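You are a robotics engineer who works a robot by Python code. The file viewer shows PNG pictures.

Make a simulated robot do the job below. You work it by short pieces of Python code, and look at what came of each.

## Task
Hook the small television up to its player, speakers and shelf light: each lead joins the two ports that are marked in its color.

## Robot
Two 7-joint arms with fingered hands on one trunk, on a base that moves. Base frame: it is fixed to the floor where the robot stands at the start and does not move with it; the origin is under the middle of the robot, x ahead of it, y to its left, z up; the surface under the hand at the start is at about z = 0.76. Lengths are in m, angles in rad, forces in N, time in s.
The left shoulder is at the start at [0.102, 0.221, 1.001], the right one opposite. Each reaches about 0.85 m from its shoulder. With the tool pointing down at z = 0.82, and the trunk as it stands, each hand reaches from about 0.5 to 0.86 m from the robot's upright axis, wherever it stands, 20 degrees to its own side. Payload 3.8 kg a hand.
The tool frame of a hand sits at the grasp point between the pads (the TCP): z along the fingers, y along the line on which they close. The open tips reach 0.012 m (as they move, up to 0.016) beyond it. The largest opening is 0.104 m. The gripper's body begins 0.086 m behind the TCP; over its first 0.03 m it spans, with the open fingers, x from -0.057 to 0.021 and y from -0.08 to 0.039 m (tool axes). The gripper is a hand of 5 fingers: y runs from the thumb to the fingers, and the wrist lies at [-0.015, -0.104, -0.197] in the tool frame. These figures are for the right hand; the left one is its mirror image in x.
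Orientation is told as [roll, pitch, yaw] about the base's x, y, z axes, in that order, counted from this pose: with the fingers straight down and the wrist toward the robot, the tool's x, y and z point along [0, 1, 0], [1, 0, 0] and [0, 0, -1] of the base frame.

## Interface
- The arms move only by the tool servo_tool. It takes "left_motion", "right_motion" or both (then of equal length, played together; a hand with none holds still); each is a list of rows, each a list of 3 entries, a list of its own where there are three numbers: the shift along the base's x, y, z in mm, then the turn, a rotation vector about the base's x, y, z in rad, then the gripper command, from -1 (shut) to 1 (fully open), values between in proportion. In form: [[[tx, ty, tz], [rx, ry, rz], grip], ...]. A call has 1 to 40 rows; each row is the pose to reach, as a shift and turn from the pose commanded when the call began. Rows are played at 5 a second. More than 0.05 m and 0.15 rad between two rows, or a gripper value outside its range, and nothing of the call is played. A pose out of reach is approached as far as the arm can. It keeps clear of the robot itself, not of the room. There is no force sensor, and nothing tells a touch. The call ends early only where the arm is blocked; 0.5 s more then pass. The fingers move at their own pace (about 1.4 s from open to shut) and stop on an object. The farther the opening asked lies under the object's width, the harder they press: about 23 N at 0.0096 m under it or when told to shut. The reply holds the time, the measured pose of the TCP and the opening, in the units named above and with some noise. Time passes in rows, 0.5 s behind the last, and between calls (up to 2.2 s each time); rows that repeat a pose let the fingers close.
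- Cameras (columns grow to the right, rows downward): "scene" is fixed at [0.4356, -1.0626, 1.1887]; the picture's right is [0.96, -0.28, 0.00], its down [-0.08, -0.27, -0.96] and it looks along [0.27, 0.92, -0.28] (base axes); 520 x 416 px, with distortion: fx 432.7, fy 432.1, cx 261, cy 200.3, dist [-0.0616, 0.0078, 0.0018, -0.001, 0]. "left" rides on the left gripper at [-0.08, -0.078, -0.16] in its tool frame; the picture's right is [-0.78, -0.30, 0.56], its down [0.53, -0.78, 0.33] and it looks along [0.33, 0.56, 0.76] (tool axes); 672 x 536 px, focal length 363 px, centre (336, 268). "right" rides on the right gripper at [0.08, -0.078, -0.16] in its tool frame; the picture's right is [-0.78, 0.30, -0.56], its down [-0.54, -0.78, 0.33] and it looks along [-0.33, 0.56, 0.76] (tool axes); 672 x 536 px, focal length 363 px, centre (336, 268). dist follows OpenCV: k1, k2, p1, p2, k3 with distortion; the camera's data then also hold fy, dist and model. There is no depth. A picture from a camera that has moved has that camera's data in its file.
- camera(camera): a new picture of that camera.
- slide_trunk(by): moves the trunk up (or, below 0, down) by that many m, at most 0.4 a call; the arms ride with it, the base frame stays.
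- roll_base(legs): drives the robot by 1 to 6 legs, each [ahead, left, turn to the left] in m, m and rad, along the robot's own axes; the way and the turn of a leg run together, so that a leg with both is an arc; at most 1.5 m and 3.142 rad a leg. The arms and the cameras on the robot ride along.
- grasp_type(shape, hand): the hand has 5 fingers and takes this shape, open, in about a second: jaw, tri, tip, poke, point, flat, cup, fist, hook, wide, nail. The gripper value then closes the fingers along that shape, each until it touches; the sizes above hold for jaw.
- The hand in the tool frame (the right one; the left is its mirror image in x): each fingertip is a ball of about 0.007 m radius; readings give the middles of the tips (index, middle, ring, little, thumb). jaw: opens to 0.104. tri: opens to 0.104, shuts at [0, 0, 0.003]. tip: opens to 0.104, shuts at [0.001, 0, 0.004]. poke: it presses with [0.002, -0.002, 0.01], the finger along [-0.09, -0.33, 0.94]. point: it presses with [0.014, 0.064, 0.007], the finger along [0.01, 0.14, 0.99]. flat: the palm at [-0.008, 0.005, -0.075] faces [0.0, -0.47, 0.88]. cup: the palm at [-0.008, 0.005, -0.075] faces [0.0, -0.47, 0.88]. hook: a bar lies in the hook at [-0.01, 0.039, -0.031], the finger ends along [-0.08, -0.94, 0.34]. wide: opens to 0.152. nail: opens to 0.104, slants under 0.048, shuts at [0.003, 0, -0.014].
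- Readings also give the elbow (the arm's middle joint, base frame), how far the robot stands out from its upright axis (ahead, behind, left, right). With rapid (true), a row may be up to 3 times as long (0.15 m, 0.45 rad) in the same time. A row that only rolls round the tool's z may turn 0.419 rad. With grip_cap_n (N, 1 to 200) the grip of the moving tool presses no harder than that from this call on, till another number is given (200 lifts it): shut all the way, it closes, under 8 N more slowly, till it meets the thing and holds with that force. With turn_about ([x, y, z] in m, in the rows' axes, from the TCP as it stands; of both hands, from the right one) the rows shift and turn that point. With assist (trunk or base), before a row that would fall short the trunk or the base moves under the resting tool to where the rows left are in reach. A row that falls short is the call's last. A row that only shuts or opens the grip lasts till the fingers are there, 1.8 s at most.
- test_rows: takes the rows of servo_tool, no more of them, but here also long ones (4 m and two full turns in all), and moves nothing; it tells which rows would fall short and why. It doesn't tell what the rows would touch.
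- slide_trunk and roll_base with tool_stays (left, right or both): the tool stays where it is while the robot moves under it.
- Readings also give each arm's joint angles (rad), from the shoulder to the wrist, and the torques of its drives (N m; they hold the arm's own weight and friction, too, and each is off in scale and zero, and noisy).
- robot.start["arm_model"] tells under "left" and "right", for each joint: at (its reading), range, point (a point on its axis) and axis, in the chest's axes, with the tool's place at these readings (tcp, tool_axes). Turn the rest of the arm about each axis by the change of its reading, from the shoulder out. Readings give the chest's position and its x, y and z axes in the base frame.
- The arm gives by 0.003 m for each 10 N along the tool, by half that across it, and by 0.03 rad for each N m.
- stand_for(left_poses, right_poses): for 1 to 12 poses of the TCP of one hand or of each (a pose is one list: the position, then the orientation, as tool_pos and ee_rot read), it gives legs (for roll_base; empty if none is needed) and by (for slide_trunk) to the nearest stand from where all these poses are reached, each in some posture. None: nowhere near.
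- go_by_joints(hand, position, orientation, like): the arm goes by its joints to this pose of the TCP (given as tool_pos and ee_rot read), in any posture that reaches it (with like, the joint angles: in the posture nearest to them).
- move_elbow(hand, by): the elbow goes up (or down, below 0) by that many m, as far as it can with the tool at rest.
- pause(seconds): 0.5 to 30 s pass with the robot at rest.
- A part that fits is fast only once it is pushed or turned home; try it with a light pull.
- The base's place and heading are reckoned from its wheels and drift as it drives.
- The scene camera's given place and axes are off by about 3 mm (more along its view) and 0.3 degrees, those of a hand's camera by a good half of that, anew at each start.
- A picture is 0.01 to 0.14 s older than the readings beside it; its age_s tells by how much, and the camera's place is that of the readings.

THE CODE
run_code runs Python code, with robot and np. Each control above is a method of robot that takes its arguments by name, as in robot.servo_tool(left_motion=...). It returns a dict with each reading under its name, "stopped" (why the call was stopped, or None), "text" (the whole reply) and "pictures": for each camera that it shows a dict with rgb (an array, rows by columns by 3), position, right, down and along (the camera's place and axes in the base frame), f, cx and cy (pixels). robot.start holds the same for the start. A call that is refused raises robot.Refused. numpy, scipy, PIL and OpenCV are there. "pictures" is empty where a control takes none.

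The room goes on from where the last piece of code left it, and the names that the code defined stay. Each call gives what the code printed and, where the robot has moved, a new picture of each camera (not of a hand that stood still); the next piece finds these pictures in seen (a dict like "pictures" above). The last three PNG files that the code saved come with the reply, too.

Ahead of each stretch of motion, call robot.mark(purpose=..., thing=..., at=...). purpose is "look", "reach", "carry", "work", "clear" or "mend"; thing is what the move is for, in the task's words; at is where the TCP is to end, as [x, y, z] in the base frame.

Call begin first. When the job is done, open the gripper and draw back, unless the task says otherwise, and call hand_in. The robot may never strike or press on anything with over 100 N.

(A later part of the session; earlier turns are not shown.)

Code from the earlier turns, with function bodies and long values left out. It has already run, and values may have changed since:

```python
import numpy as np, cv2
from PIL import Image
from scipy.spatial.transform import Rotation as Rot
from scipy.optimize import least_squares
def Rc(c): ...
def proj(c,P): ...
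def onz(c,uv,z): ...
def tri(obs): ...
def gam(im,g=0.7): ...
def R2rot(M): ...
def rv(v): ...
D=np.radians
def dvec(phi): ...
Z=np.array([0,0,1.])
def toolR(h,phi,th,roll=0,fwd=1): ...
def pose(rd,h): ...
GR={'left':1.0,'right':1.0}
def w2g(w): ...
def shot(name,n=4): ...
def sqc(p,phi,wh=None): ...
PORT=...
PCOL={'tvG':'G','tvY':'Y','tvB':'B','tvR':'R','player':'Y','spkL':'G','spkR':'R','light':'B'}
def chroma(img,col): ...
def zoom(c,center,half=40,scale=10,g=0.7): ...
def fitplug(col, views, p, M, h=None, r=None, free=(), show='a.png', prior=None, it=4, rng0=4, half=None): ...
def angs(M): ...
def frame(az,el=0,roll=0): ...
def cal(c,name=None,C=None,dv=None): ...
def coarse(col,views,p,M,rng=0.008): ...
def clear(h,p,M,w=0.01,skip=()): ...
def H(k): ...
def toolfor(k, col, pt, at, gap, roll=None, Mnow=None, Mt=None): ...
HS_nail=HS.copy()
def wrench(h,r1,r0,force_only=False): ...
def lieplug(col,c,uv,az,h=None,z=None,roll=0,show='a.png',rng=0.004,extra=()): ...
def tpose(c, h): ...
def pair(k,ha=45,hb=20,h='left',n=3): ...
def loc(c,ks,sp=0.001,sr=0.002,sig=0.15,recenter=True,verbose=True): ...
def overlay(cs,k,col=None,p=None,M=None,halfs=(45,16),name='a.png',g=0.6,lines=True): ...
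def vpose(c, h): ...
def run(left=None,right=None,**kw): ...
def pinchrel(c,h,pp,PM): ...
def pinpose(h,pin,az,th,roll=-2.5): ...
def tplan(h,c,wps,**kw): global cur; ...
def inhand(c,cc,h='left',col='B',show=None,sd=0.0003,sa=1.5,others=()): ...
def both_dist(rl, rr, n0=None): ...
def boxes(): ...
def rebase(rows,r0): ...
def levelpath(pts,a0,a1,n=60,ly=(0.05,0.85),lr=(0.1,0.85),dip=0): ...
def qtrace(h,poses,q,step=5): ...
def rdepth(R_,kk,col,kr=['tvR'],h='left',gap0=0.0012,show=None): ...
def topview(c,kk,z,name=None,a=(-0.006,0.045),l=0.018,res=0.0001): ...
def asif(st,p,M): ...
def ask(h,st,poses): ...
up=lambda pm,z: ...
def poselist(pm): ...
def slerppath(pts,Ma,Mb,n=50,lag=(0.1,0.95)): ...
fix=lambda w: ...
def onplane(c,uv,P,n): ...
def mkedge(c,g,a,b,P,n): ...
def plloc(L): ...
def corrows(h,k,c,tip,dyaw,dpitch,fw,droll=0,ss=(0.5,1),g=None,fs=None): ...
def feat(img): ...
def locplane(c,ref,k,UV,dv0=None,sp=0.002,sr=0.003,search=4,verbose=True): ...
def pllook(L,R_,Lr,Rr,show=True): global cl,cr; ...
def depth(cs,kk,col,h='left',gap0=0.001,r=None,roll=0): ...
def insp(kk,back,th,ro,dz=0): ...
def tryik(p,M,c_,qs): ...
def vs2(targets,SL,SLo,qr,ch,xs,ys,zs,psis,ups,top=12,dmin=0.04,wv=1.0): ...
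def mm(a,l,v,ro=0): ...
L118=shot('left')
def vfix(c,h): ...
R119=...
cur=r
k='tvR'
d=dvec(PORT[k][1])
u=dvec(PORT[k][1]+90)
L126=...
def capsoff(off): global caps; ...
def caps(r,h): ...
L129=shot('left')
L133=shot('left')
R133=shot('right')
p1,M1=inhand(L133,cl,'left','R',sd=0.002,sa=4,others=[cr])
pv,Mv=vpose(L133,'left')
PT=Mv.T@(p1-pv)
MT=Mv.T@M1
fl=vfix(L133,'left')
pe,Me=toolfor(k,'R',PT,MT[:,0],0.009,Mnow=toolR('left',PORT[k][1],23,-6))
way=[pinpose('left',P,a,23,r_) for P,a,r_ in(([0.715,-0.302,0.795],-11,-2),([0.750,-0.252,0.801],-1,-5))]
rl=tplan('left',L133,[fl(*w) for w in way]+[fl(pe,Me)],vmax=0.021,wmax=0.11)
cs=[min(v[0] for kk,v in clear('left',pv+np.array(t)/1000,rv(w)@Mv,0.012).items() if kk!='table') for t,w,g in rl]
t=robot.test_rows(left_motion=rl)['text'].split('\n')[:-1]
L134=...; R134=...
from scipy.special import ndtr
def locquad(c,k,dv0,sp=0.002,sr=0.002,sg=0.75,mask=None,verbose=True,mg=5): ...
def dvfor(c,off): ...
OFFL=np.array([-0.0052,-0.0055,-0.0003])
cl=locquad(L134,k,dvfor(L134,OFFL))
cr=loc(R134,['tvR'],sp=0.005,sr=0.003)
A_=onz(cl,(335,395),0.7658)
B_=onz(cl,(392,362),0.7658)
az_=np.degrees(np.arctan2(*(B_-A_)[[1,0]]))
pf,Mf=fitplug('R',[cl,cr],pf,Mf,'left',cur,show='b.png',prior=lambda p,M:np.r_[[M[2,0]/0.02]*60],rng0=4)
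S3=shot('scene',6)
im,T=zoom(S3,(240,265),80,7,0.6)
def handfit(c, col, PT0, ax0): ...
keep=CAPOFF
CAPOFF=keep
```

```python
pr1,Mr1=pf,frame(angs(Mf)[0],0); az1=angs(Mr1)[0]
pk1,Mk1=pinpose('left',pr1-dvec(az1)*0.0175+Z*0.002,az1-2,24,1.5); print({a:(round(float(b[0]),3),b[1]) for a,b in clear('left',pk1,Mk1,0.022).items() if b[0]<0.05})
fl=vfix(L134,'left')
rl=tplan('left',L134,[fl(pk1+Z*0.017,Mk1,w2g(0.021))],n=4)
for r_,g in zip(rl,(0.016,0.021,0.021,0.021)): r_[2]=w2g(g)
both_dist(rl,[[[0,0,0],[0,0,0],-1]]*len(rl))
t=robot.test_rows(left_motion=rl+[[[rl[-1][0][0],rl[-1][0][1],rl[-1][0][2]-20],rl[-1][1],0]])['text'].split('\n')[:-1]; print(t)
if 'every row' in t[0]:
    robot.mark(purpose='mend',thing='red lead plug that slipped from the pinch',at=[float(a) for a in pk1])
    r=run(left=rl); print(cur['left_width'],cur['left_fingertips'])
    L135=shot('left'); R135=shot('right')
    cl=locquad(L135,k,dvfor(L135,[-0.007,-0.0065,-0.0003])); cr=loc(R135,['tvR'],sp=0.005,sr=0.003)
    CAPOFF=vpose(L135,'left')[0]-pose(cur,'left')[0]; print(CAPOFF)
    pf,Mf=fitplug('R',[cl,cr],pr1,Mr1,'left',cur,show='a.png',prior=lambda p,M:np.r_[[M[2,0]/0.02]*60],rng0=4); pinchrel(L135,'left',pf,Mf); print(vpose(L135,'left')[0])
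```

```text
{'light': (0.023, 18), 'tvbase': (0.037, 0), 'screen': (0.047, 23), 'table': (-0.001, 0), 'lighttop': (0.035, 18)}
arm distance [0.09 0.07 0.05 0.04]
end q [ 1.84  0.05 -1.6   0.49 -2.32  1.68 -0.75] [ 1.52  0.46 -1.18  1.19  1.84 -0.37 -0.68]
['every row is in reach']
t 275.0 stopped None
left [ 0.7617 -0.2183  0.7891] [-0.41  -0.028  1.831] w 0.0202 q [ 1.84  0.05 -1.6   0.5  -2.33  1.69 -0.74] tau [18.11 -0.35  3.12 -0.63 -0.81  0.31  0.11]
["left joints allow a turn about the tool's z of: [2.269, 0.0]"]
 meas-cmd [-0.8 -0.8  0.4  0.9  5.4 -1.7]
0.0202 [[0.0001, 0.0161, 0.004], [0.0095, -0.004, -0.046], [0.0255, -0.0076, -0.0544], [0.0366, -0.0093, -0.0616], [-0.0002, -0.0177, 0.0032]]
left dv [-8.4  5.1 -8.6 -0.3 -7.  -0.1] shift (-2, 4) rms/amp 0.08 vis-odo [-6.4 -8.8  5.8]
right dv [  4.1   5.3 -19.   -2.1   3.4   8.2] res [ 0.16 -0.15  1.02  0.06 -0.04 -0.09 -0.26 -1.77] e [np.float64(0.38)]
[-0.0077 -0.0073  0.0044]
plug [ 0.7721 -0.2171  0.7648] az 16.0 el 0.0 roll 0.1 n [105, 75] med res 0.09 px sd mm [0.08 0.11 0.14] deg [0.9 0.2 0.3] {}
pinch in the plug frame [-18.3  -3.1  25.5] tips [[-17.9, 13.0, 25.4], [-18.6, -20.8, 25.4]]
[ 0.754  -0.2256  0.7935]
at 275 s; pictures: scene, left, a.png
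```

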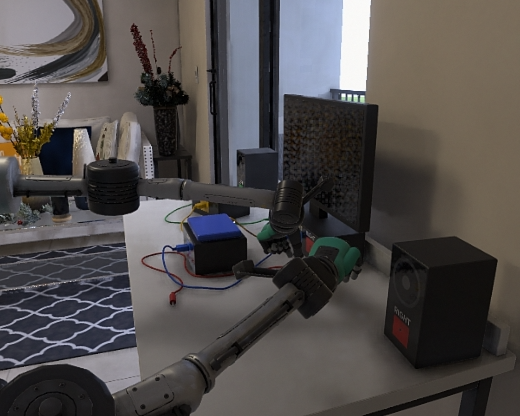

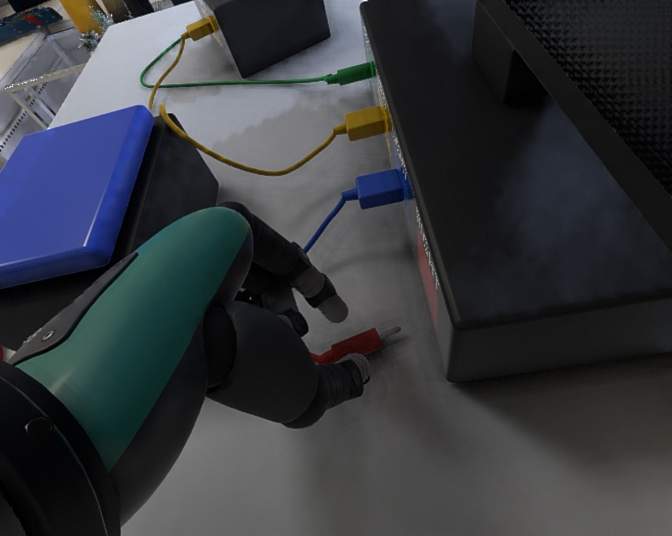

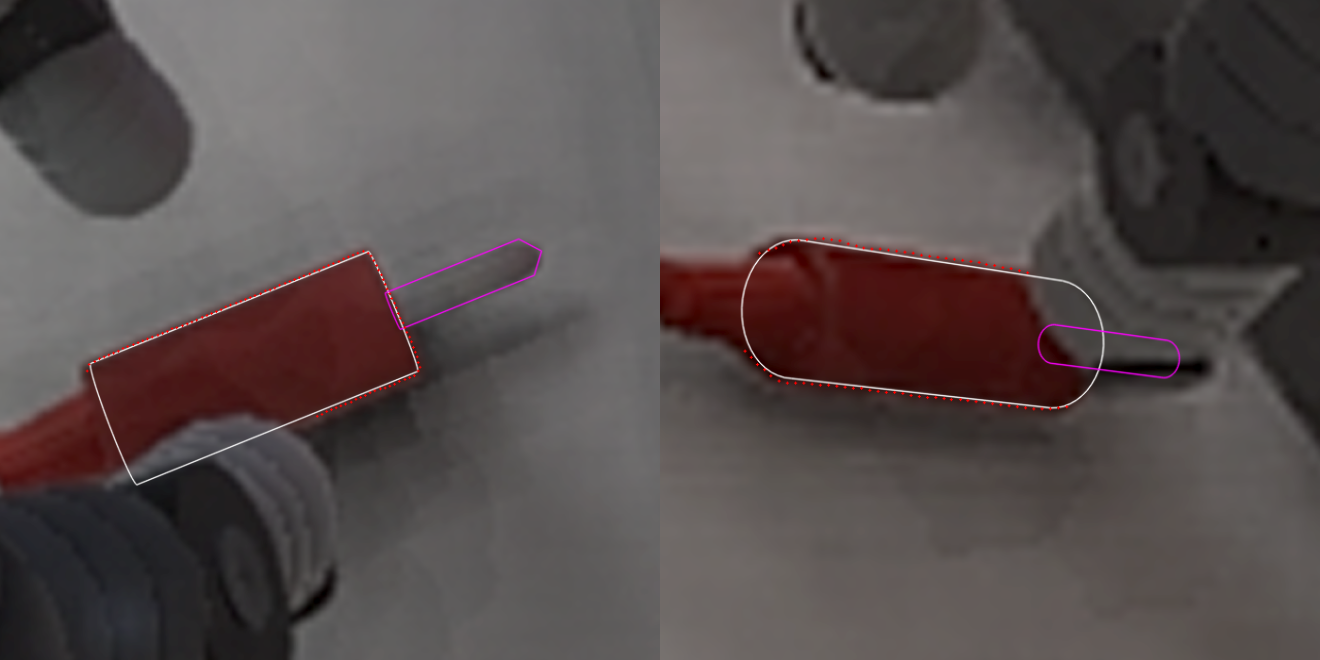

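```python
R135['dv']=R134['dv']; cr=cal(R135)
L135['dv']=dvfor(L135,[-0.0075,-0.007,-0.0003]); cl=cal(L135); CAPOFF=vpose(L135,'left')[0]-pose(cur,'left')[0]; print(CAPOFF)
zp=lambda z:(lambda p,M:np.r_[[(p[2]-z)/0.0003]*60,[M[2,0]/0.02]*60])
p_=coarse('R',[cl],pr1,Mr1,0.004); o=cl['position']; p_=o+(p_-o)*(0.7662-o[2])/(p_[2]-o[2])
pf,Mf=fitplug('R',[cl],p_,Mr1,'left',cur,show='a.png',prior=zp(0.7662),rng0=4); pinchrel(L135,'left',pf,Mf); print(vpose(L135,'left')[0])
im,T=zoom(R135,proj(cr,pr1+[-0.01,0,0.015]),40,10,0.55); Image.fromarray(im).save('b.png')
```

```text
[-0.0089 -0.0056 -0.0017]
plug [ 0.7714 -0.2185  0.7662] az 16.5 el 0.0 roll 0.0 n [109] med res 0.00 px sd mm [0.07 0.06 0.06] deg [0.9 0.2 0.3] {}
pinch in the plug frame [-17.9   0.2  18. ] tips [[-17.3, 16.3, 17.9], [-18.3, -17.5, 17.8]]
[ 0.7528 -0.2239  0.7874]
at 275 s; pictures: a.png, b.png
```

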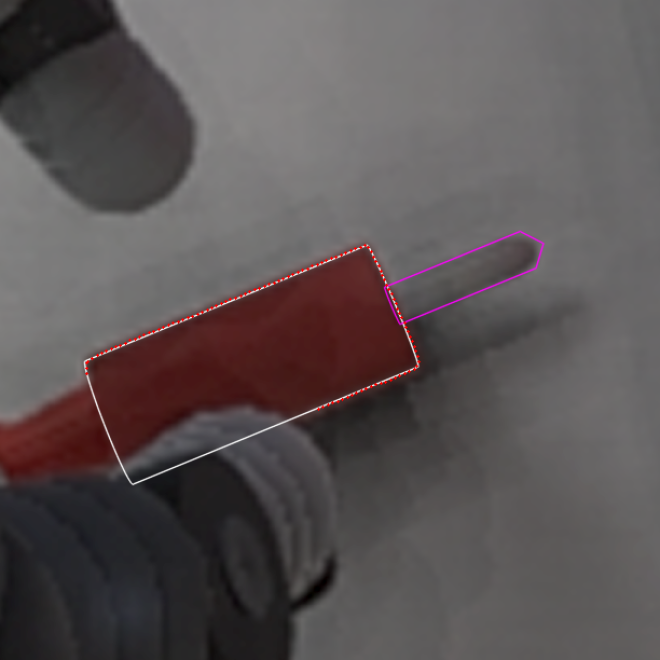

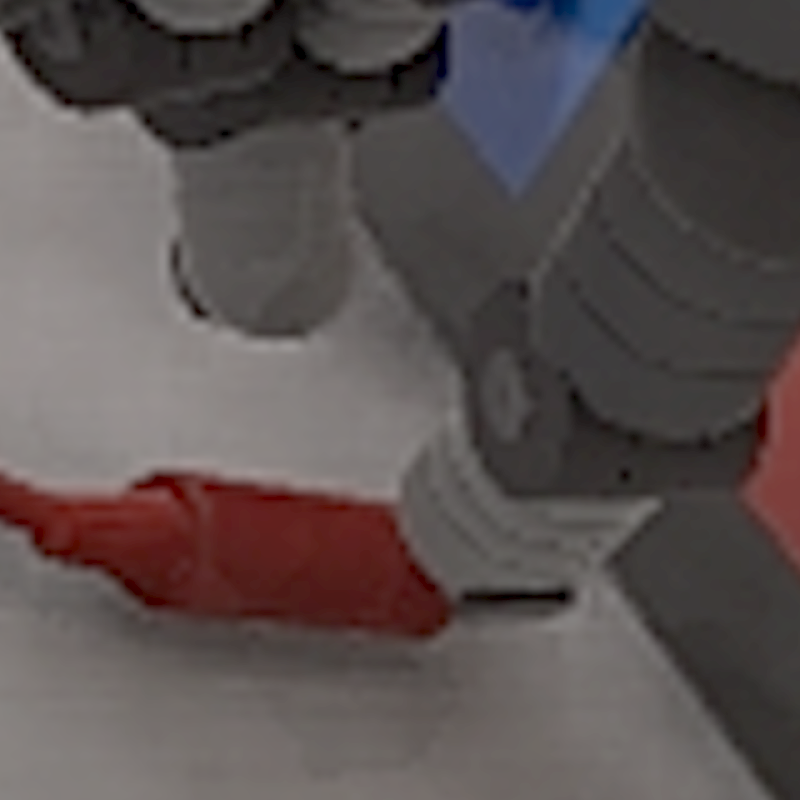

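```python
pr1,Mr1=pf,frame(angs(Mf)[0],0); az1=angs(Mr1)[0]
t=Mr1@np.array([0.6,-0.4,0]); free1=cur; g0=GR['left']
rows=[[[float(t[0]*s_),float(t[1]*s_),-z],[0,0,0],g0] for s_,z in((0.5,8),(1,15),(1,19),(1,20.5))]
r=run(left=rows); print(cur['left_fingertips'],wrench('left',cur,free1,True).round(1))
L136=shot('left'); R136=shot('right')
def relplug(c,p0,M0,z=0.7662,show='a.png'):
    c['dv']=dvfor(c,[-0.0075,-0.007,-0.0003]); cl=cal(c); global CAPOFF; CAPOFF=vpose(c,'left')[0]-pose(c['cur'],'left')[0]
    p_=coarse('R',[cl],p0,M0,0.004); o=cl['position']; p_=o+(p_-o)*(z-o[2])/(p_[2]-o[2])
    pf,Mf=fitplug('R',[cl],p_,M0,'left',c['cur'],show=show,prior=zp(z),rng0=4); pinchrel(c,'left',pf,Mf); print(vpose(c,'left')[0]); return pf,frame(angs(Mf)[0],0)
pf,Mf=relplug(L136,pr1,Mr1,show=None)
Image.fromarray(np.hstack([zoom(L136,(345,340),40,10,0.55)[0],zoom(R136,proj(cr,pr1+[-0.015,0,0.005]),40,10,0.55)[0]])).save('b.png')
```

```text
t 276.2 stopped None
left [ 0.762  -0.2176  0.7728] [-0.415 -0.023  1.831] w 0.0217 q [ 1.81  0.02 -1.6   0.44 -2.33  1.64 -0.74] tau [14.15  0.62  2.16 -0.84 -0.09  0.07 -0.14]
["left joints allow a turn about the tool's z of: [2.269, 0.0]"]
 meas-cmd [-1.2  0.1  4.6 -2.6 -0.7 -1.8]
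[[0.0001, 0.0161, 0.004], [0.0095, -0.004, -0.046], [0.0255, -0.0076, -0.0544], [0.0366, -0.0093, -0.0616], [-0.0009, -0.0175, 0.0018]] [-1.5 -1.1  7.2]
plug [ 0.7718 -0.215   0.7662] az 16.3 el -0.0 roll -0.2 n [141] med res 0.04 px sd mm [0.06 0.07 0.06] deg [1.  0.2 0.3] {}
pinch in the plug frame [-17.4  -1.9   3. ] tips [[-16.8, 14.2, 3.0], [-17.7, -19.5, 4.5]]
[ 0.7543 -0.2222  0.7725]
at 276 s; pictures: scene, left, b.png
```

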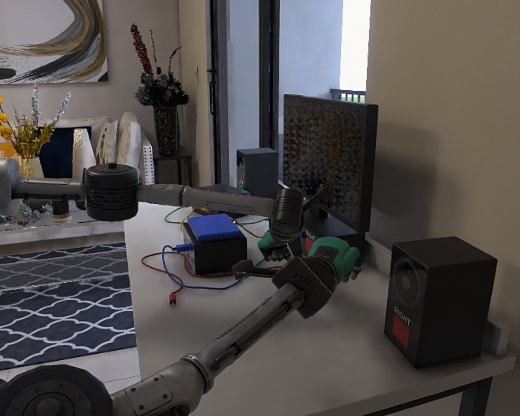

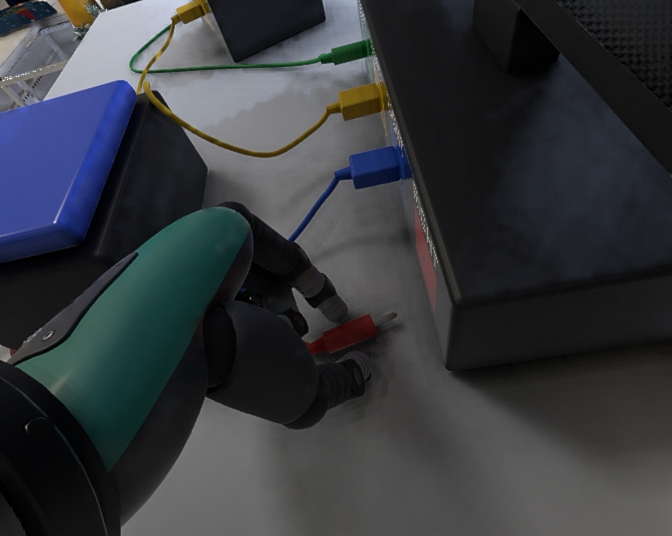

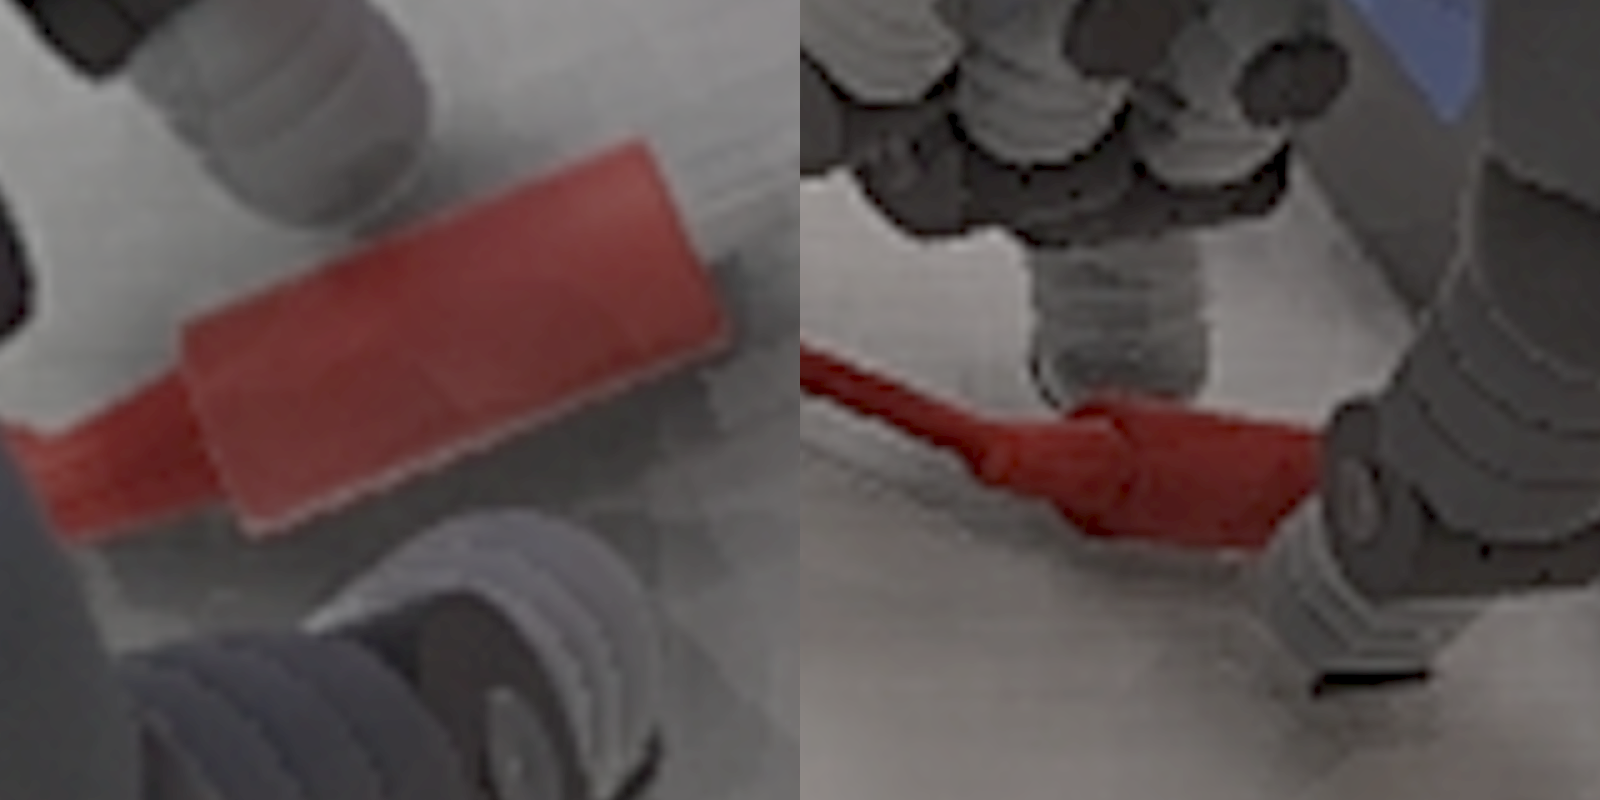

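```python
t=[float(a) for a in Mf@np.array([0.3,2.4,0.3])]
r=run(left=[[t,[0,0,0],w2g(0.0165)],[t,[0,0,0],w2g(0.0165)],[t,[0,0,0],-1]]+[[t,[0,0,0],-1]]*6,grip_cap_n=4.5); print(cur['left_width'],cur['left_fingertips'],wrench('left',cur,free1,True).round(1))
L137=shot('left'); R137=shot('right')
pf,Mf=relplug(L137,pf,Mf,show=None)
Image.fromarray(np.hstack([zoom(L137,(345,340),40,10,0.55)[0],zoom(R137,proj(cr,pr1+[-0.015,0,0.005]),40,10,0.55)[0]])).save('b.png')
```

```text
t 278.4 stopped None
left [ 0.7625 -0.2148  0.7709] [-0.417 -0.024  1.831] w 0.0147 q [ 1.81  0.04 -1.6   0.46 -2.33  1.65 -0.74] tau [14.51  0.5   1.82 -0.63 -0.26  0.63 -0.1 ]
["left joints allow a turn about the tool's z of: [2.269, 0.0]"]
 meas-cmd [-0.3  0.5  2.4 -1.2 -2.4 -1.9]
0.0147 [[-0.001, 0.0088, 0.0035], [0.0077, -0.003, -0.0554], [0.0245, -0.0054, -0.0628], [0.0375, -0.0061, -0.0692], [-0.003, -0.0124, 0.0016]] [ 1.1 -1.4  5. ]
plug [ 0.7734 -0.2171  0.7662] az 15.9 el 0.0 roll 0.0 n [85] med res 0.00 px sd mm [0.06 0.07 0.06] deg [0.9 0.2 0.4] {}
pinch in the plug frame [-16.3   2.7   2. ] tips [[-15.2, 11.5, 2.6], [-14.5, -9.8, 4.7]]
[ 0.7556 -0.2194  0.7714]
at 278 s; pictures: scene, left, b.png
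```

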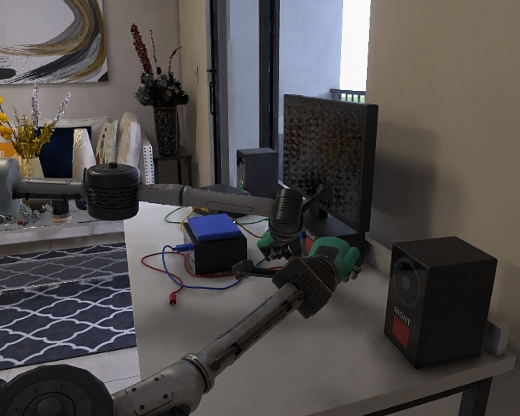

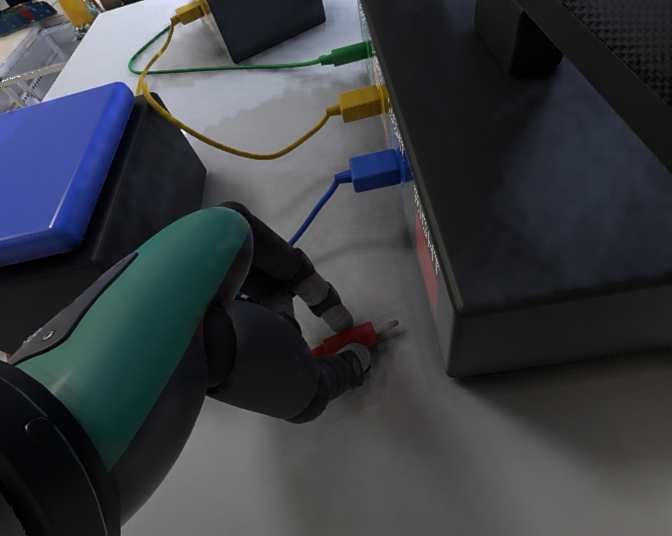

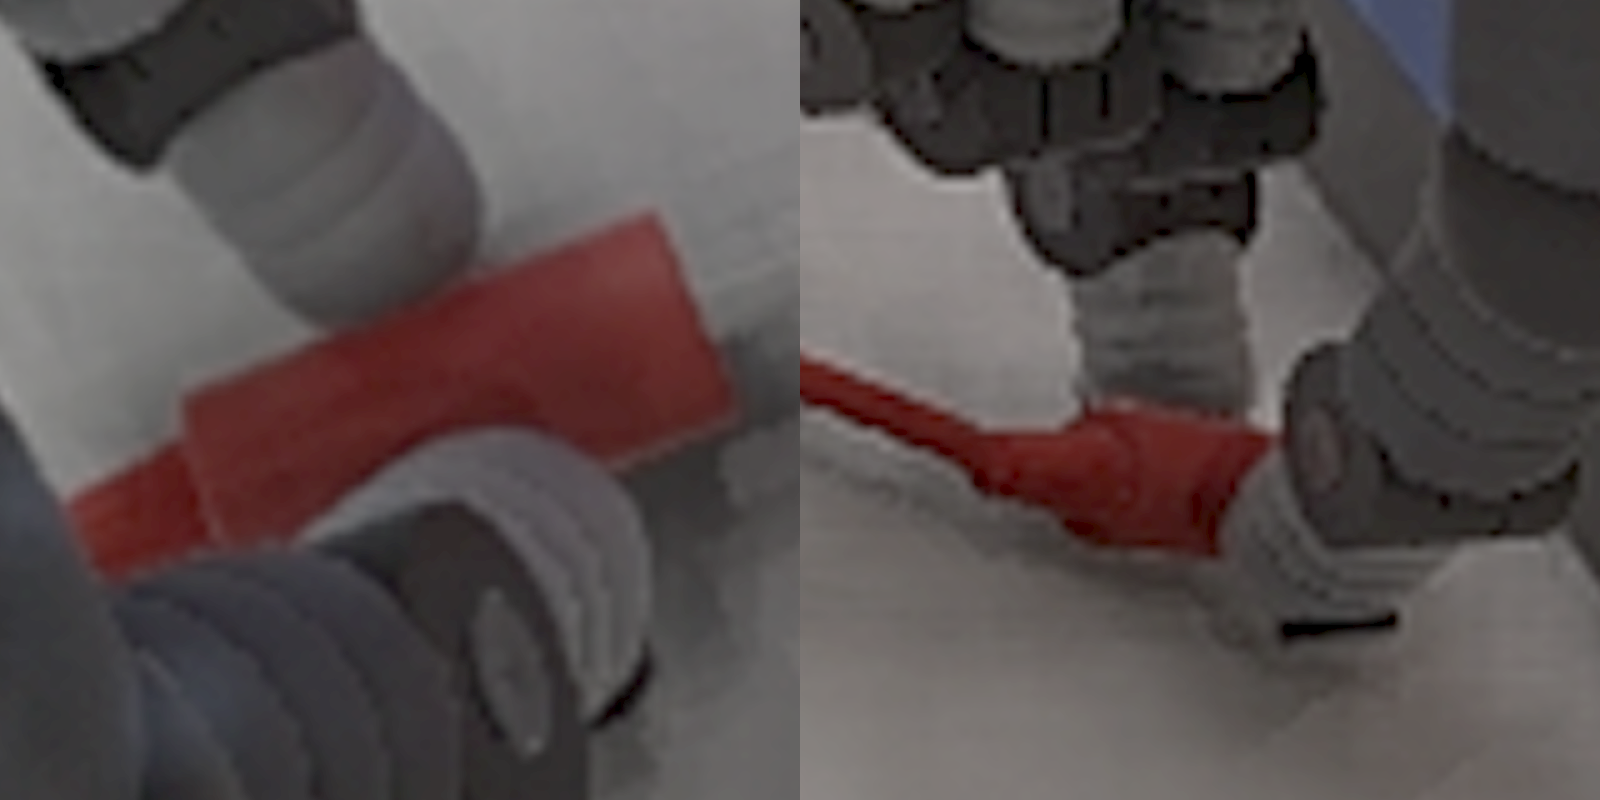

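```python
pv,Mv=vpose(L137,'left'); PT=Mv.T@(pf-pv)+[0,0.0013,0.0005]; MT=Mv.T@Mf; print(PT*1000,MT[:,0]); fl=vfix(L137,'left')
pe,Me=toolfor(k,'R',PT,MT[:,0],0.0065,Mnow=toolR('left',PORT[k][1],24,-2)); print(pe,R2rot(Me))
dP=(pe-pv)*1000+[0,0,-1.5]; dW=Rot.from_matrix(Me@Mv.T).as_rotvec(); print(dP,dW)
rows=[[[0,0,2],[0,0,0],-1],[[0,0,4.5],[0,0,0],-1]]+[[[float(dP[0]*a),float(dP[1]*a),float(dP[2]*b)],[float(x) for x in dW*a],-1] for a,b in((0.08,0.27),(0.28,0.5),(0.55,0.72),(0.8,0.89),(0.95,0.98),(1,1))]
t=robot.test_rows(left_motion=rows)['text'].split('\n')[:-1]; print(t)
robot.mark(purpose='carry',thing='red lead plug to the TV',at=[float(x) for x in pe])
r=run(left=rows); print(cur['left_width'],cur['left_fingertips'])
L138,R138=pair(k,50,26,n=4)
```

```text
[-14.1301  -1.1529  12.3778] [-0.9144  0.0181  0.4043]
[ 0.7645 -0.2021  0.8054] [-0.4169  0.0349  1.5987]
[ 8.8202 17.2509 32.4577] [-0.0588 -0.0096 -0.2315]
['every row is in reach']
t 280.5 stopped None
left [ 0.7716 -0.1974  0.8001] [-0.417  0.036  1.605] w 0.0001 q [ 1.87  0.32 -1.58  0.86 -2.3   1.59 -0.84] tau [18.28 -0.77  4.76 -0.54 -0.77  0.11  0.05]
["left joints allow a turn about the tool's z of: [1.92, -0.349]"]
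 meas-cmd [-0.   0.7 -0.9 -2.2 -1.2  3.8]
0.0001 [[-0.0018, 0.0021, 0.0039], [0.0081, -0.0039, -0.0499], [0.0252, -0.0066, -0.0578], [0.0357, -0.0083, -0.0638], [0.0003, -0.0085, 0.0028]]
at 281 s; pictures: scene, left, c.png
```

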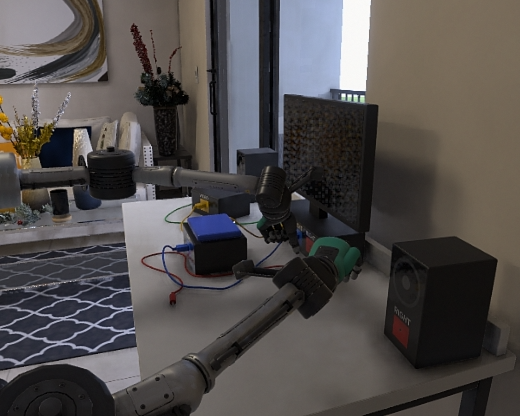

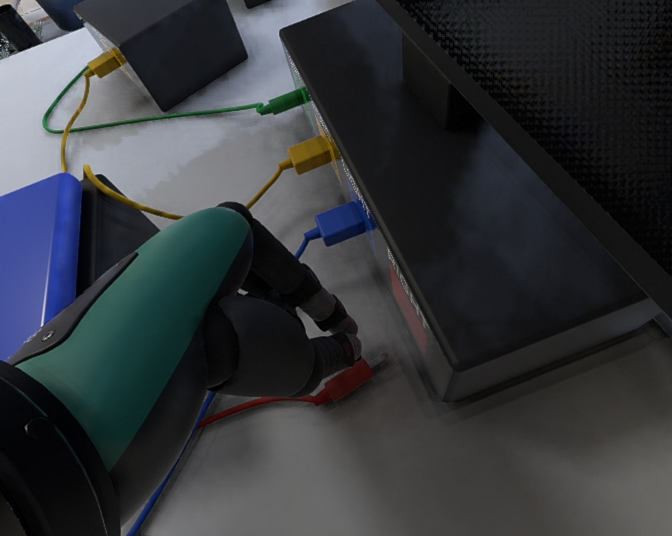

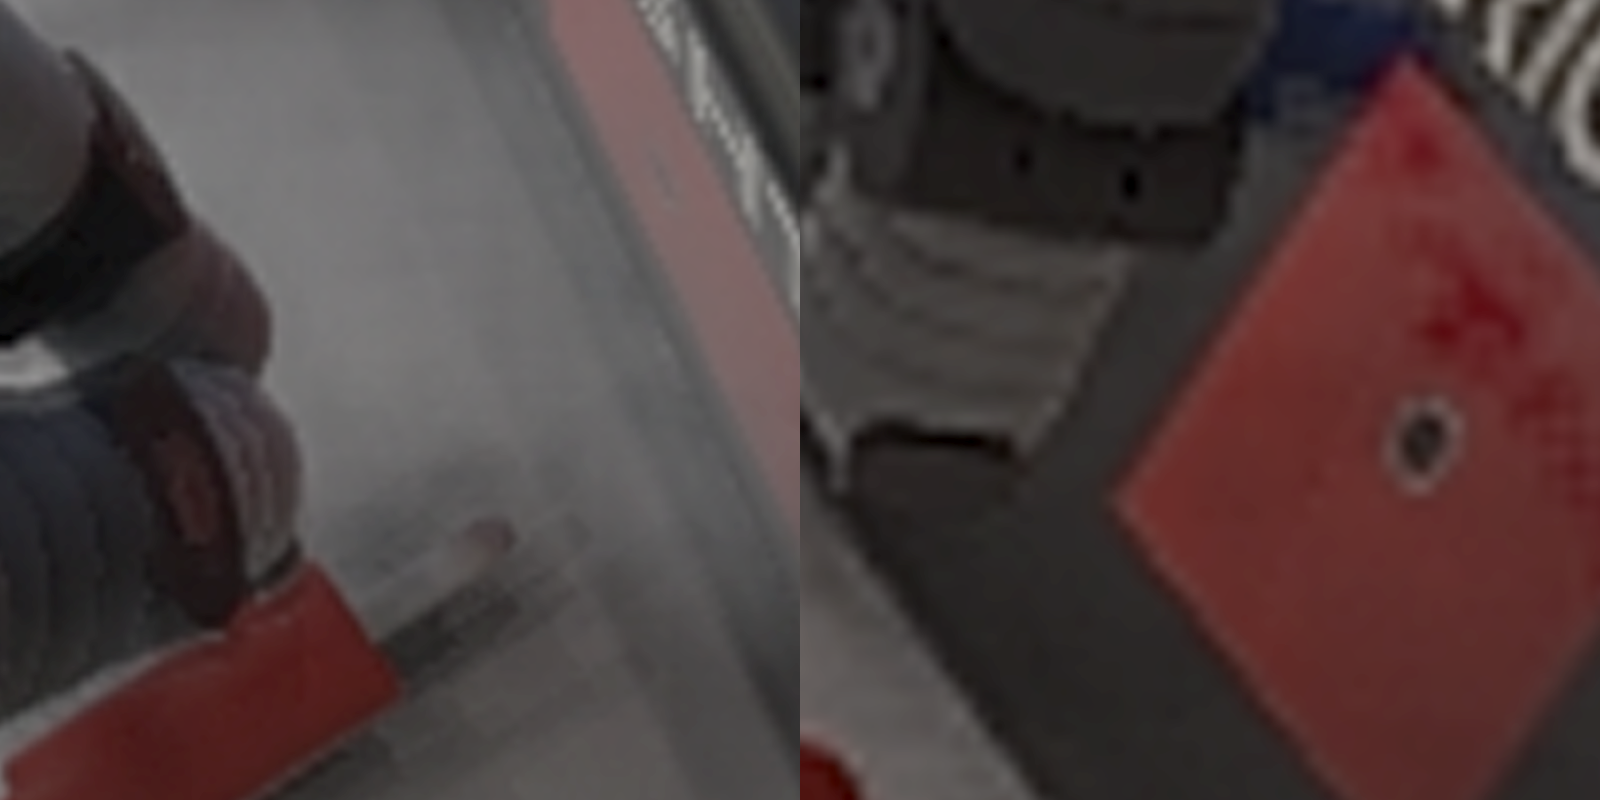

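```python
B=boxes(); print({k_:(v[0].round(4),round(float(v[1]),2),v[2].round(4)) for k_,v in B.items() if k_ in('screen','tvbase','spkR')})
def drawbox(c,names,box,sc):
    cc=cal(c); im=cv2.resize(gam(c['rgb'],0.55)[box[1]:box[3],box[0]:box[2]],None,fx=sc,fy=sc,interpolation=cv2.INTER_CUBIC).copy()
    for n in names:
        c0,ph,hs=boxes()[n]; Rz=rv(Z*D(ph)); V=np.array([[a,b,e] for a in(-1,1) for b in(-1,1) for e in(-1,1)])
        for i in range(8):
            for j in range(i+1,8):
                if np.abs(V[i]-V[j]).sum()==2:
                    P=c0+(np.linspace(V[i],V[j],30)*hs)@Rz.T; P=P[(P-cc['position'])@cc['along']>0.03]
                    if len(P)>1: cv2.polylines(im,[np.round(((proj(cc,P)-box[:2]+0.5)*sc-0.5)*16).astype(np.int32)],False,(0,255,255),1,cv2.LINE_AA,4)
    return im
Image.fromarray(drawbox(L126,['screen','tvbase'],[300,0,672,220],4)).save('a.png')
Image.fromarray(drawbox(R119,['screen','tvbase'],[130,100,450,300],4)).save('b.png')
Image.fromarray(drawbox(L118,['screen','tvbase'],[220,50,420,210],6)).save('c.png')
```

```text
{'spkR': (array([ 0.8681, -0.5639,  0.8458]), -2.51, array([0.0575, 0.05  , 0.0842])), 'tvbase': (array([ 0.8536, -0.0946,  0.7978]), 2.64, array([0.055 , 0.1475, 0.0361])), 'screen': (array([ 0.8586, -0.0943,  0.9975]), 2.64, array([0.015 , 0.22  , 0.1325]))}
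at 281 s; pictures: a.png, b.png, c.png
```

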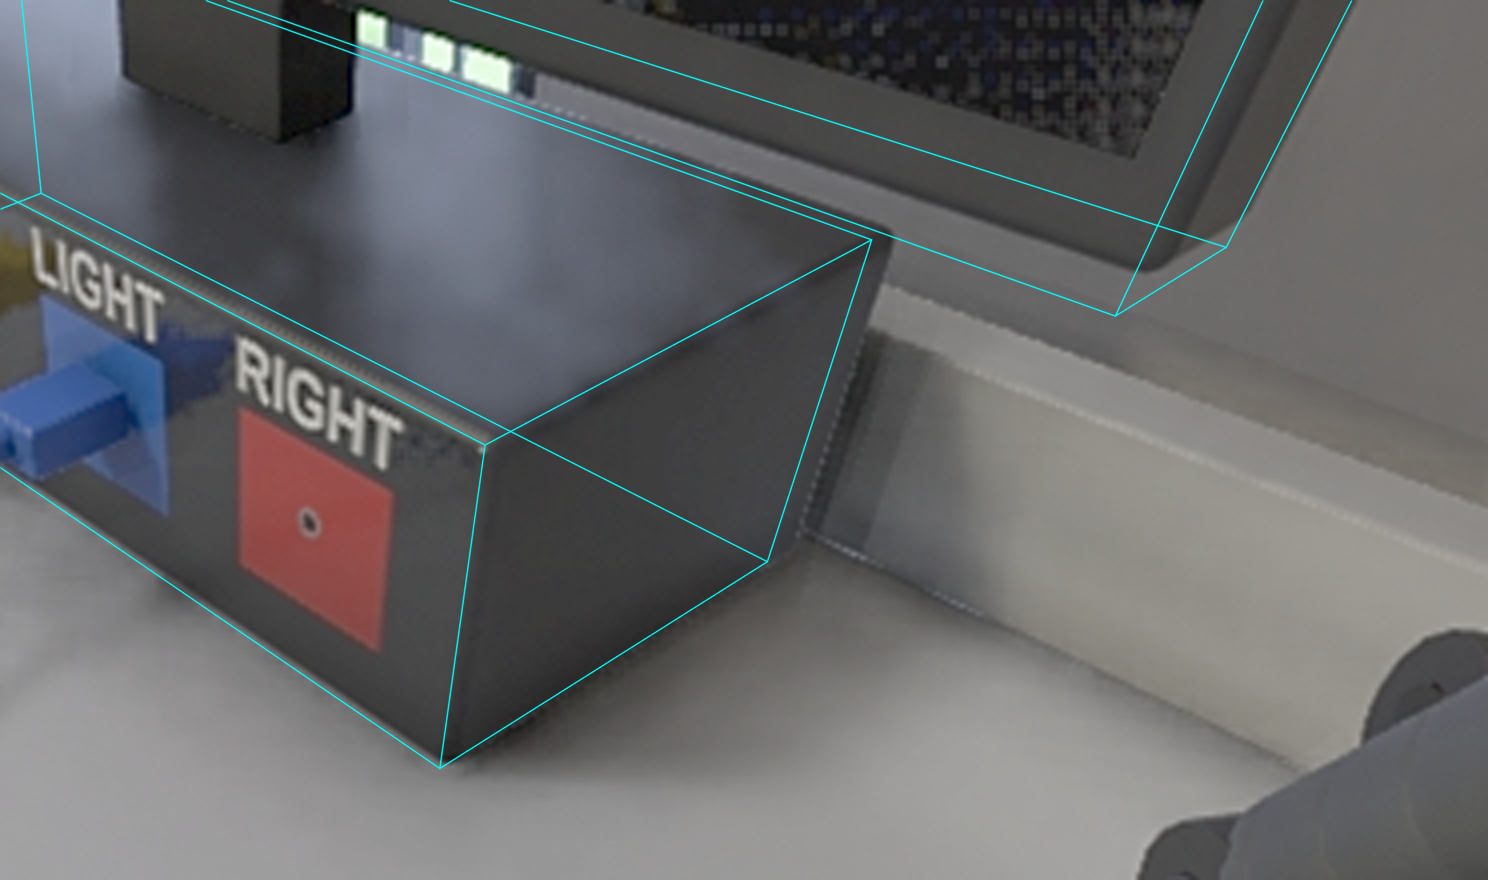

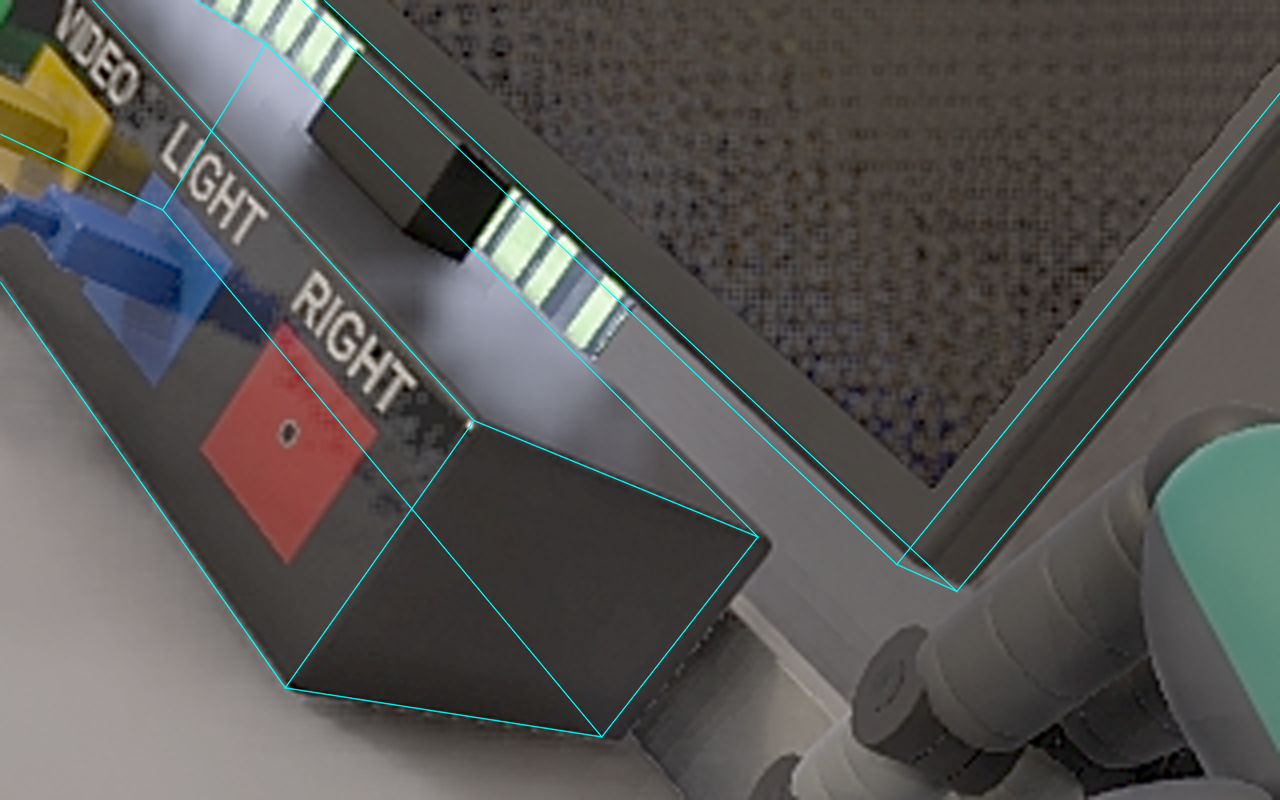

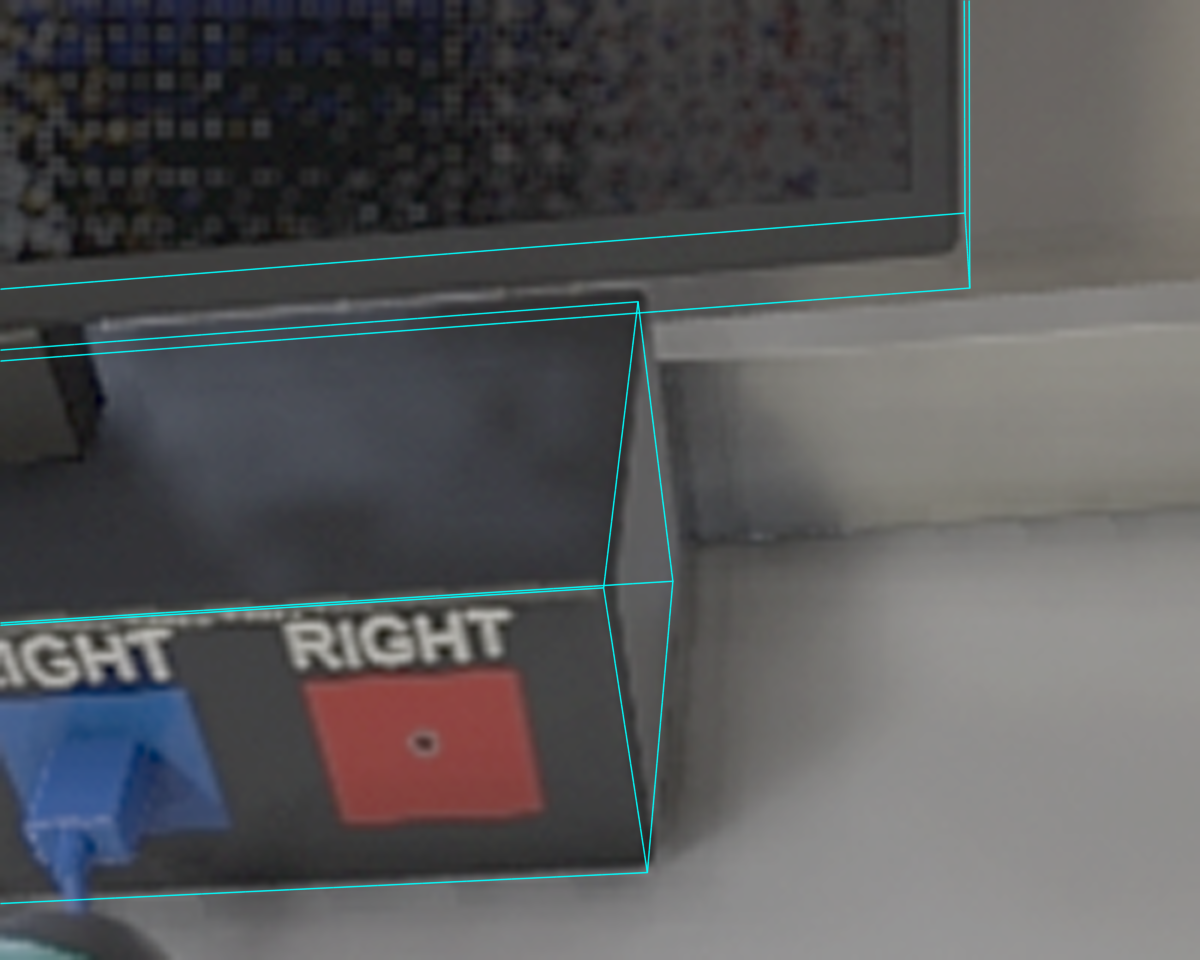

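```python
X,res=tri([(cal(L126),(583.3,38.8)),(cal(R119),(362.8,221.6)),(cal(L118),(371.3,80.9))]); print(X,res,(X-H('tvR'))@np.c_[d,u,Z])
cl=locquad(L138,k,dvfor(L138,[-0.0075,-0.007,-0.0003]),sp=0.0012); cr=loc(R138,['tvR'],sp=0.005,sr=0.003)
pf,Mf=fitplug('R',[cl,cr],coarse('R',[cl],pf,Mf,0.003),Mf,'left',cur,show='b.png',prior=lambda p,M:np.r_[[M[2,0]/0.02]*60],rng0=4)
pr1,Mr1=pf,frame(angs(Mf)[0],0); az1=angs(Mr1)[0]
print(HS_nail.round(4)[:18])
a=[zoom(L126,(600,265),62,8,0.55)[0],zoom(L129,(600,310),62,8,0.55)[0]]; Image.fromarray(np.hstack(a)).save('a.png')
```

```text
[ 0.864  -0.3037  0.8799] [array([ 0.2, -0.5]), array([-0.4,  0.2]), array([ 0.2, -0.1])] [ 0.0558 -0.1044  0.0801]
left dv [-3.9  8.7 -3.8  1.7 -0.9  0.6] shift (-3, -2) rms/amp 0.08 vis-odo [-6.4 -8.3 -0.5]
right dv [-1.3  3.2 -8.9  0.1  0.2 -0.4] res [-0.09  0.05 -0.09  0.    0.03 -0.06  0.03 -0.01] e [np.float64(0.03)]
plug [ 0.7739 -0.2141  0.7666] az 14.7 el -0.0 roll -0.0 n [133, 97] med res 0.05 px sd mm [0.06 0.07 0.09] deg [0.9 0.2 0.2] {}
[[ 0.002  -0.013  -0.015   0.0078]
 [ 0.002  -0.033  -0.023   0.01  ]
 [ 0.002  -0.034  -0.042   0.01  ]
 [ 0.     -0.034  -0.06    0.012 ]
 [ 0.005  -0.035  -0.085   0.016 ]
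 [ 0.     -0.045  -0.11    0.02  ]
 [ 0.002   0.009  -0.014   0.0075]
 [ 0.003   0.028  -0.02    0.008 ]
 [ 0.005   0.043  -0.034   0.009 ]
 [ 0.007   0.032  -0.05    0.009 ]
 [ 0.01    0.028  -0.075   0.012 ]
 [ 0.008   0.     -0.1     0.016 ]
 [-0.011   0.03   -0.032   0.009 ]
 [-0.028   0.028  -0.037   0.009 ]
 [-0.045   0.022  -0.048   0.009 ]
 [-0.01    0.005  -0.033   0.009 ]
 [-0.026   0.003  -0.039   0.009 ]
 [-0.04    0.     -0.047   0.009 ]]
at 281 s; pictures: b.png, a.png
```

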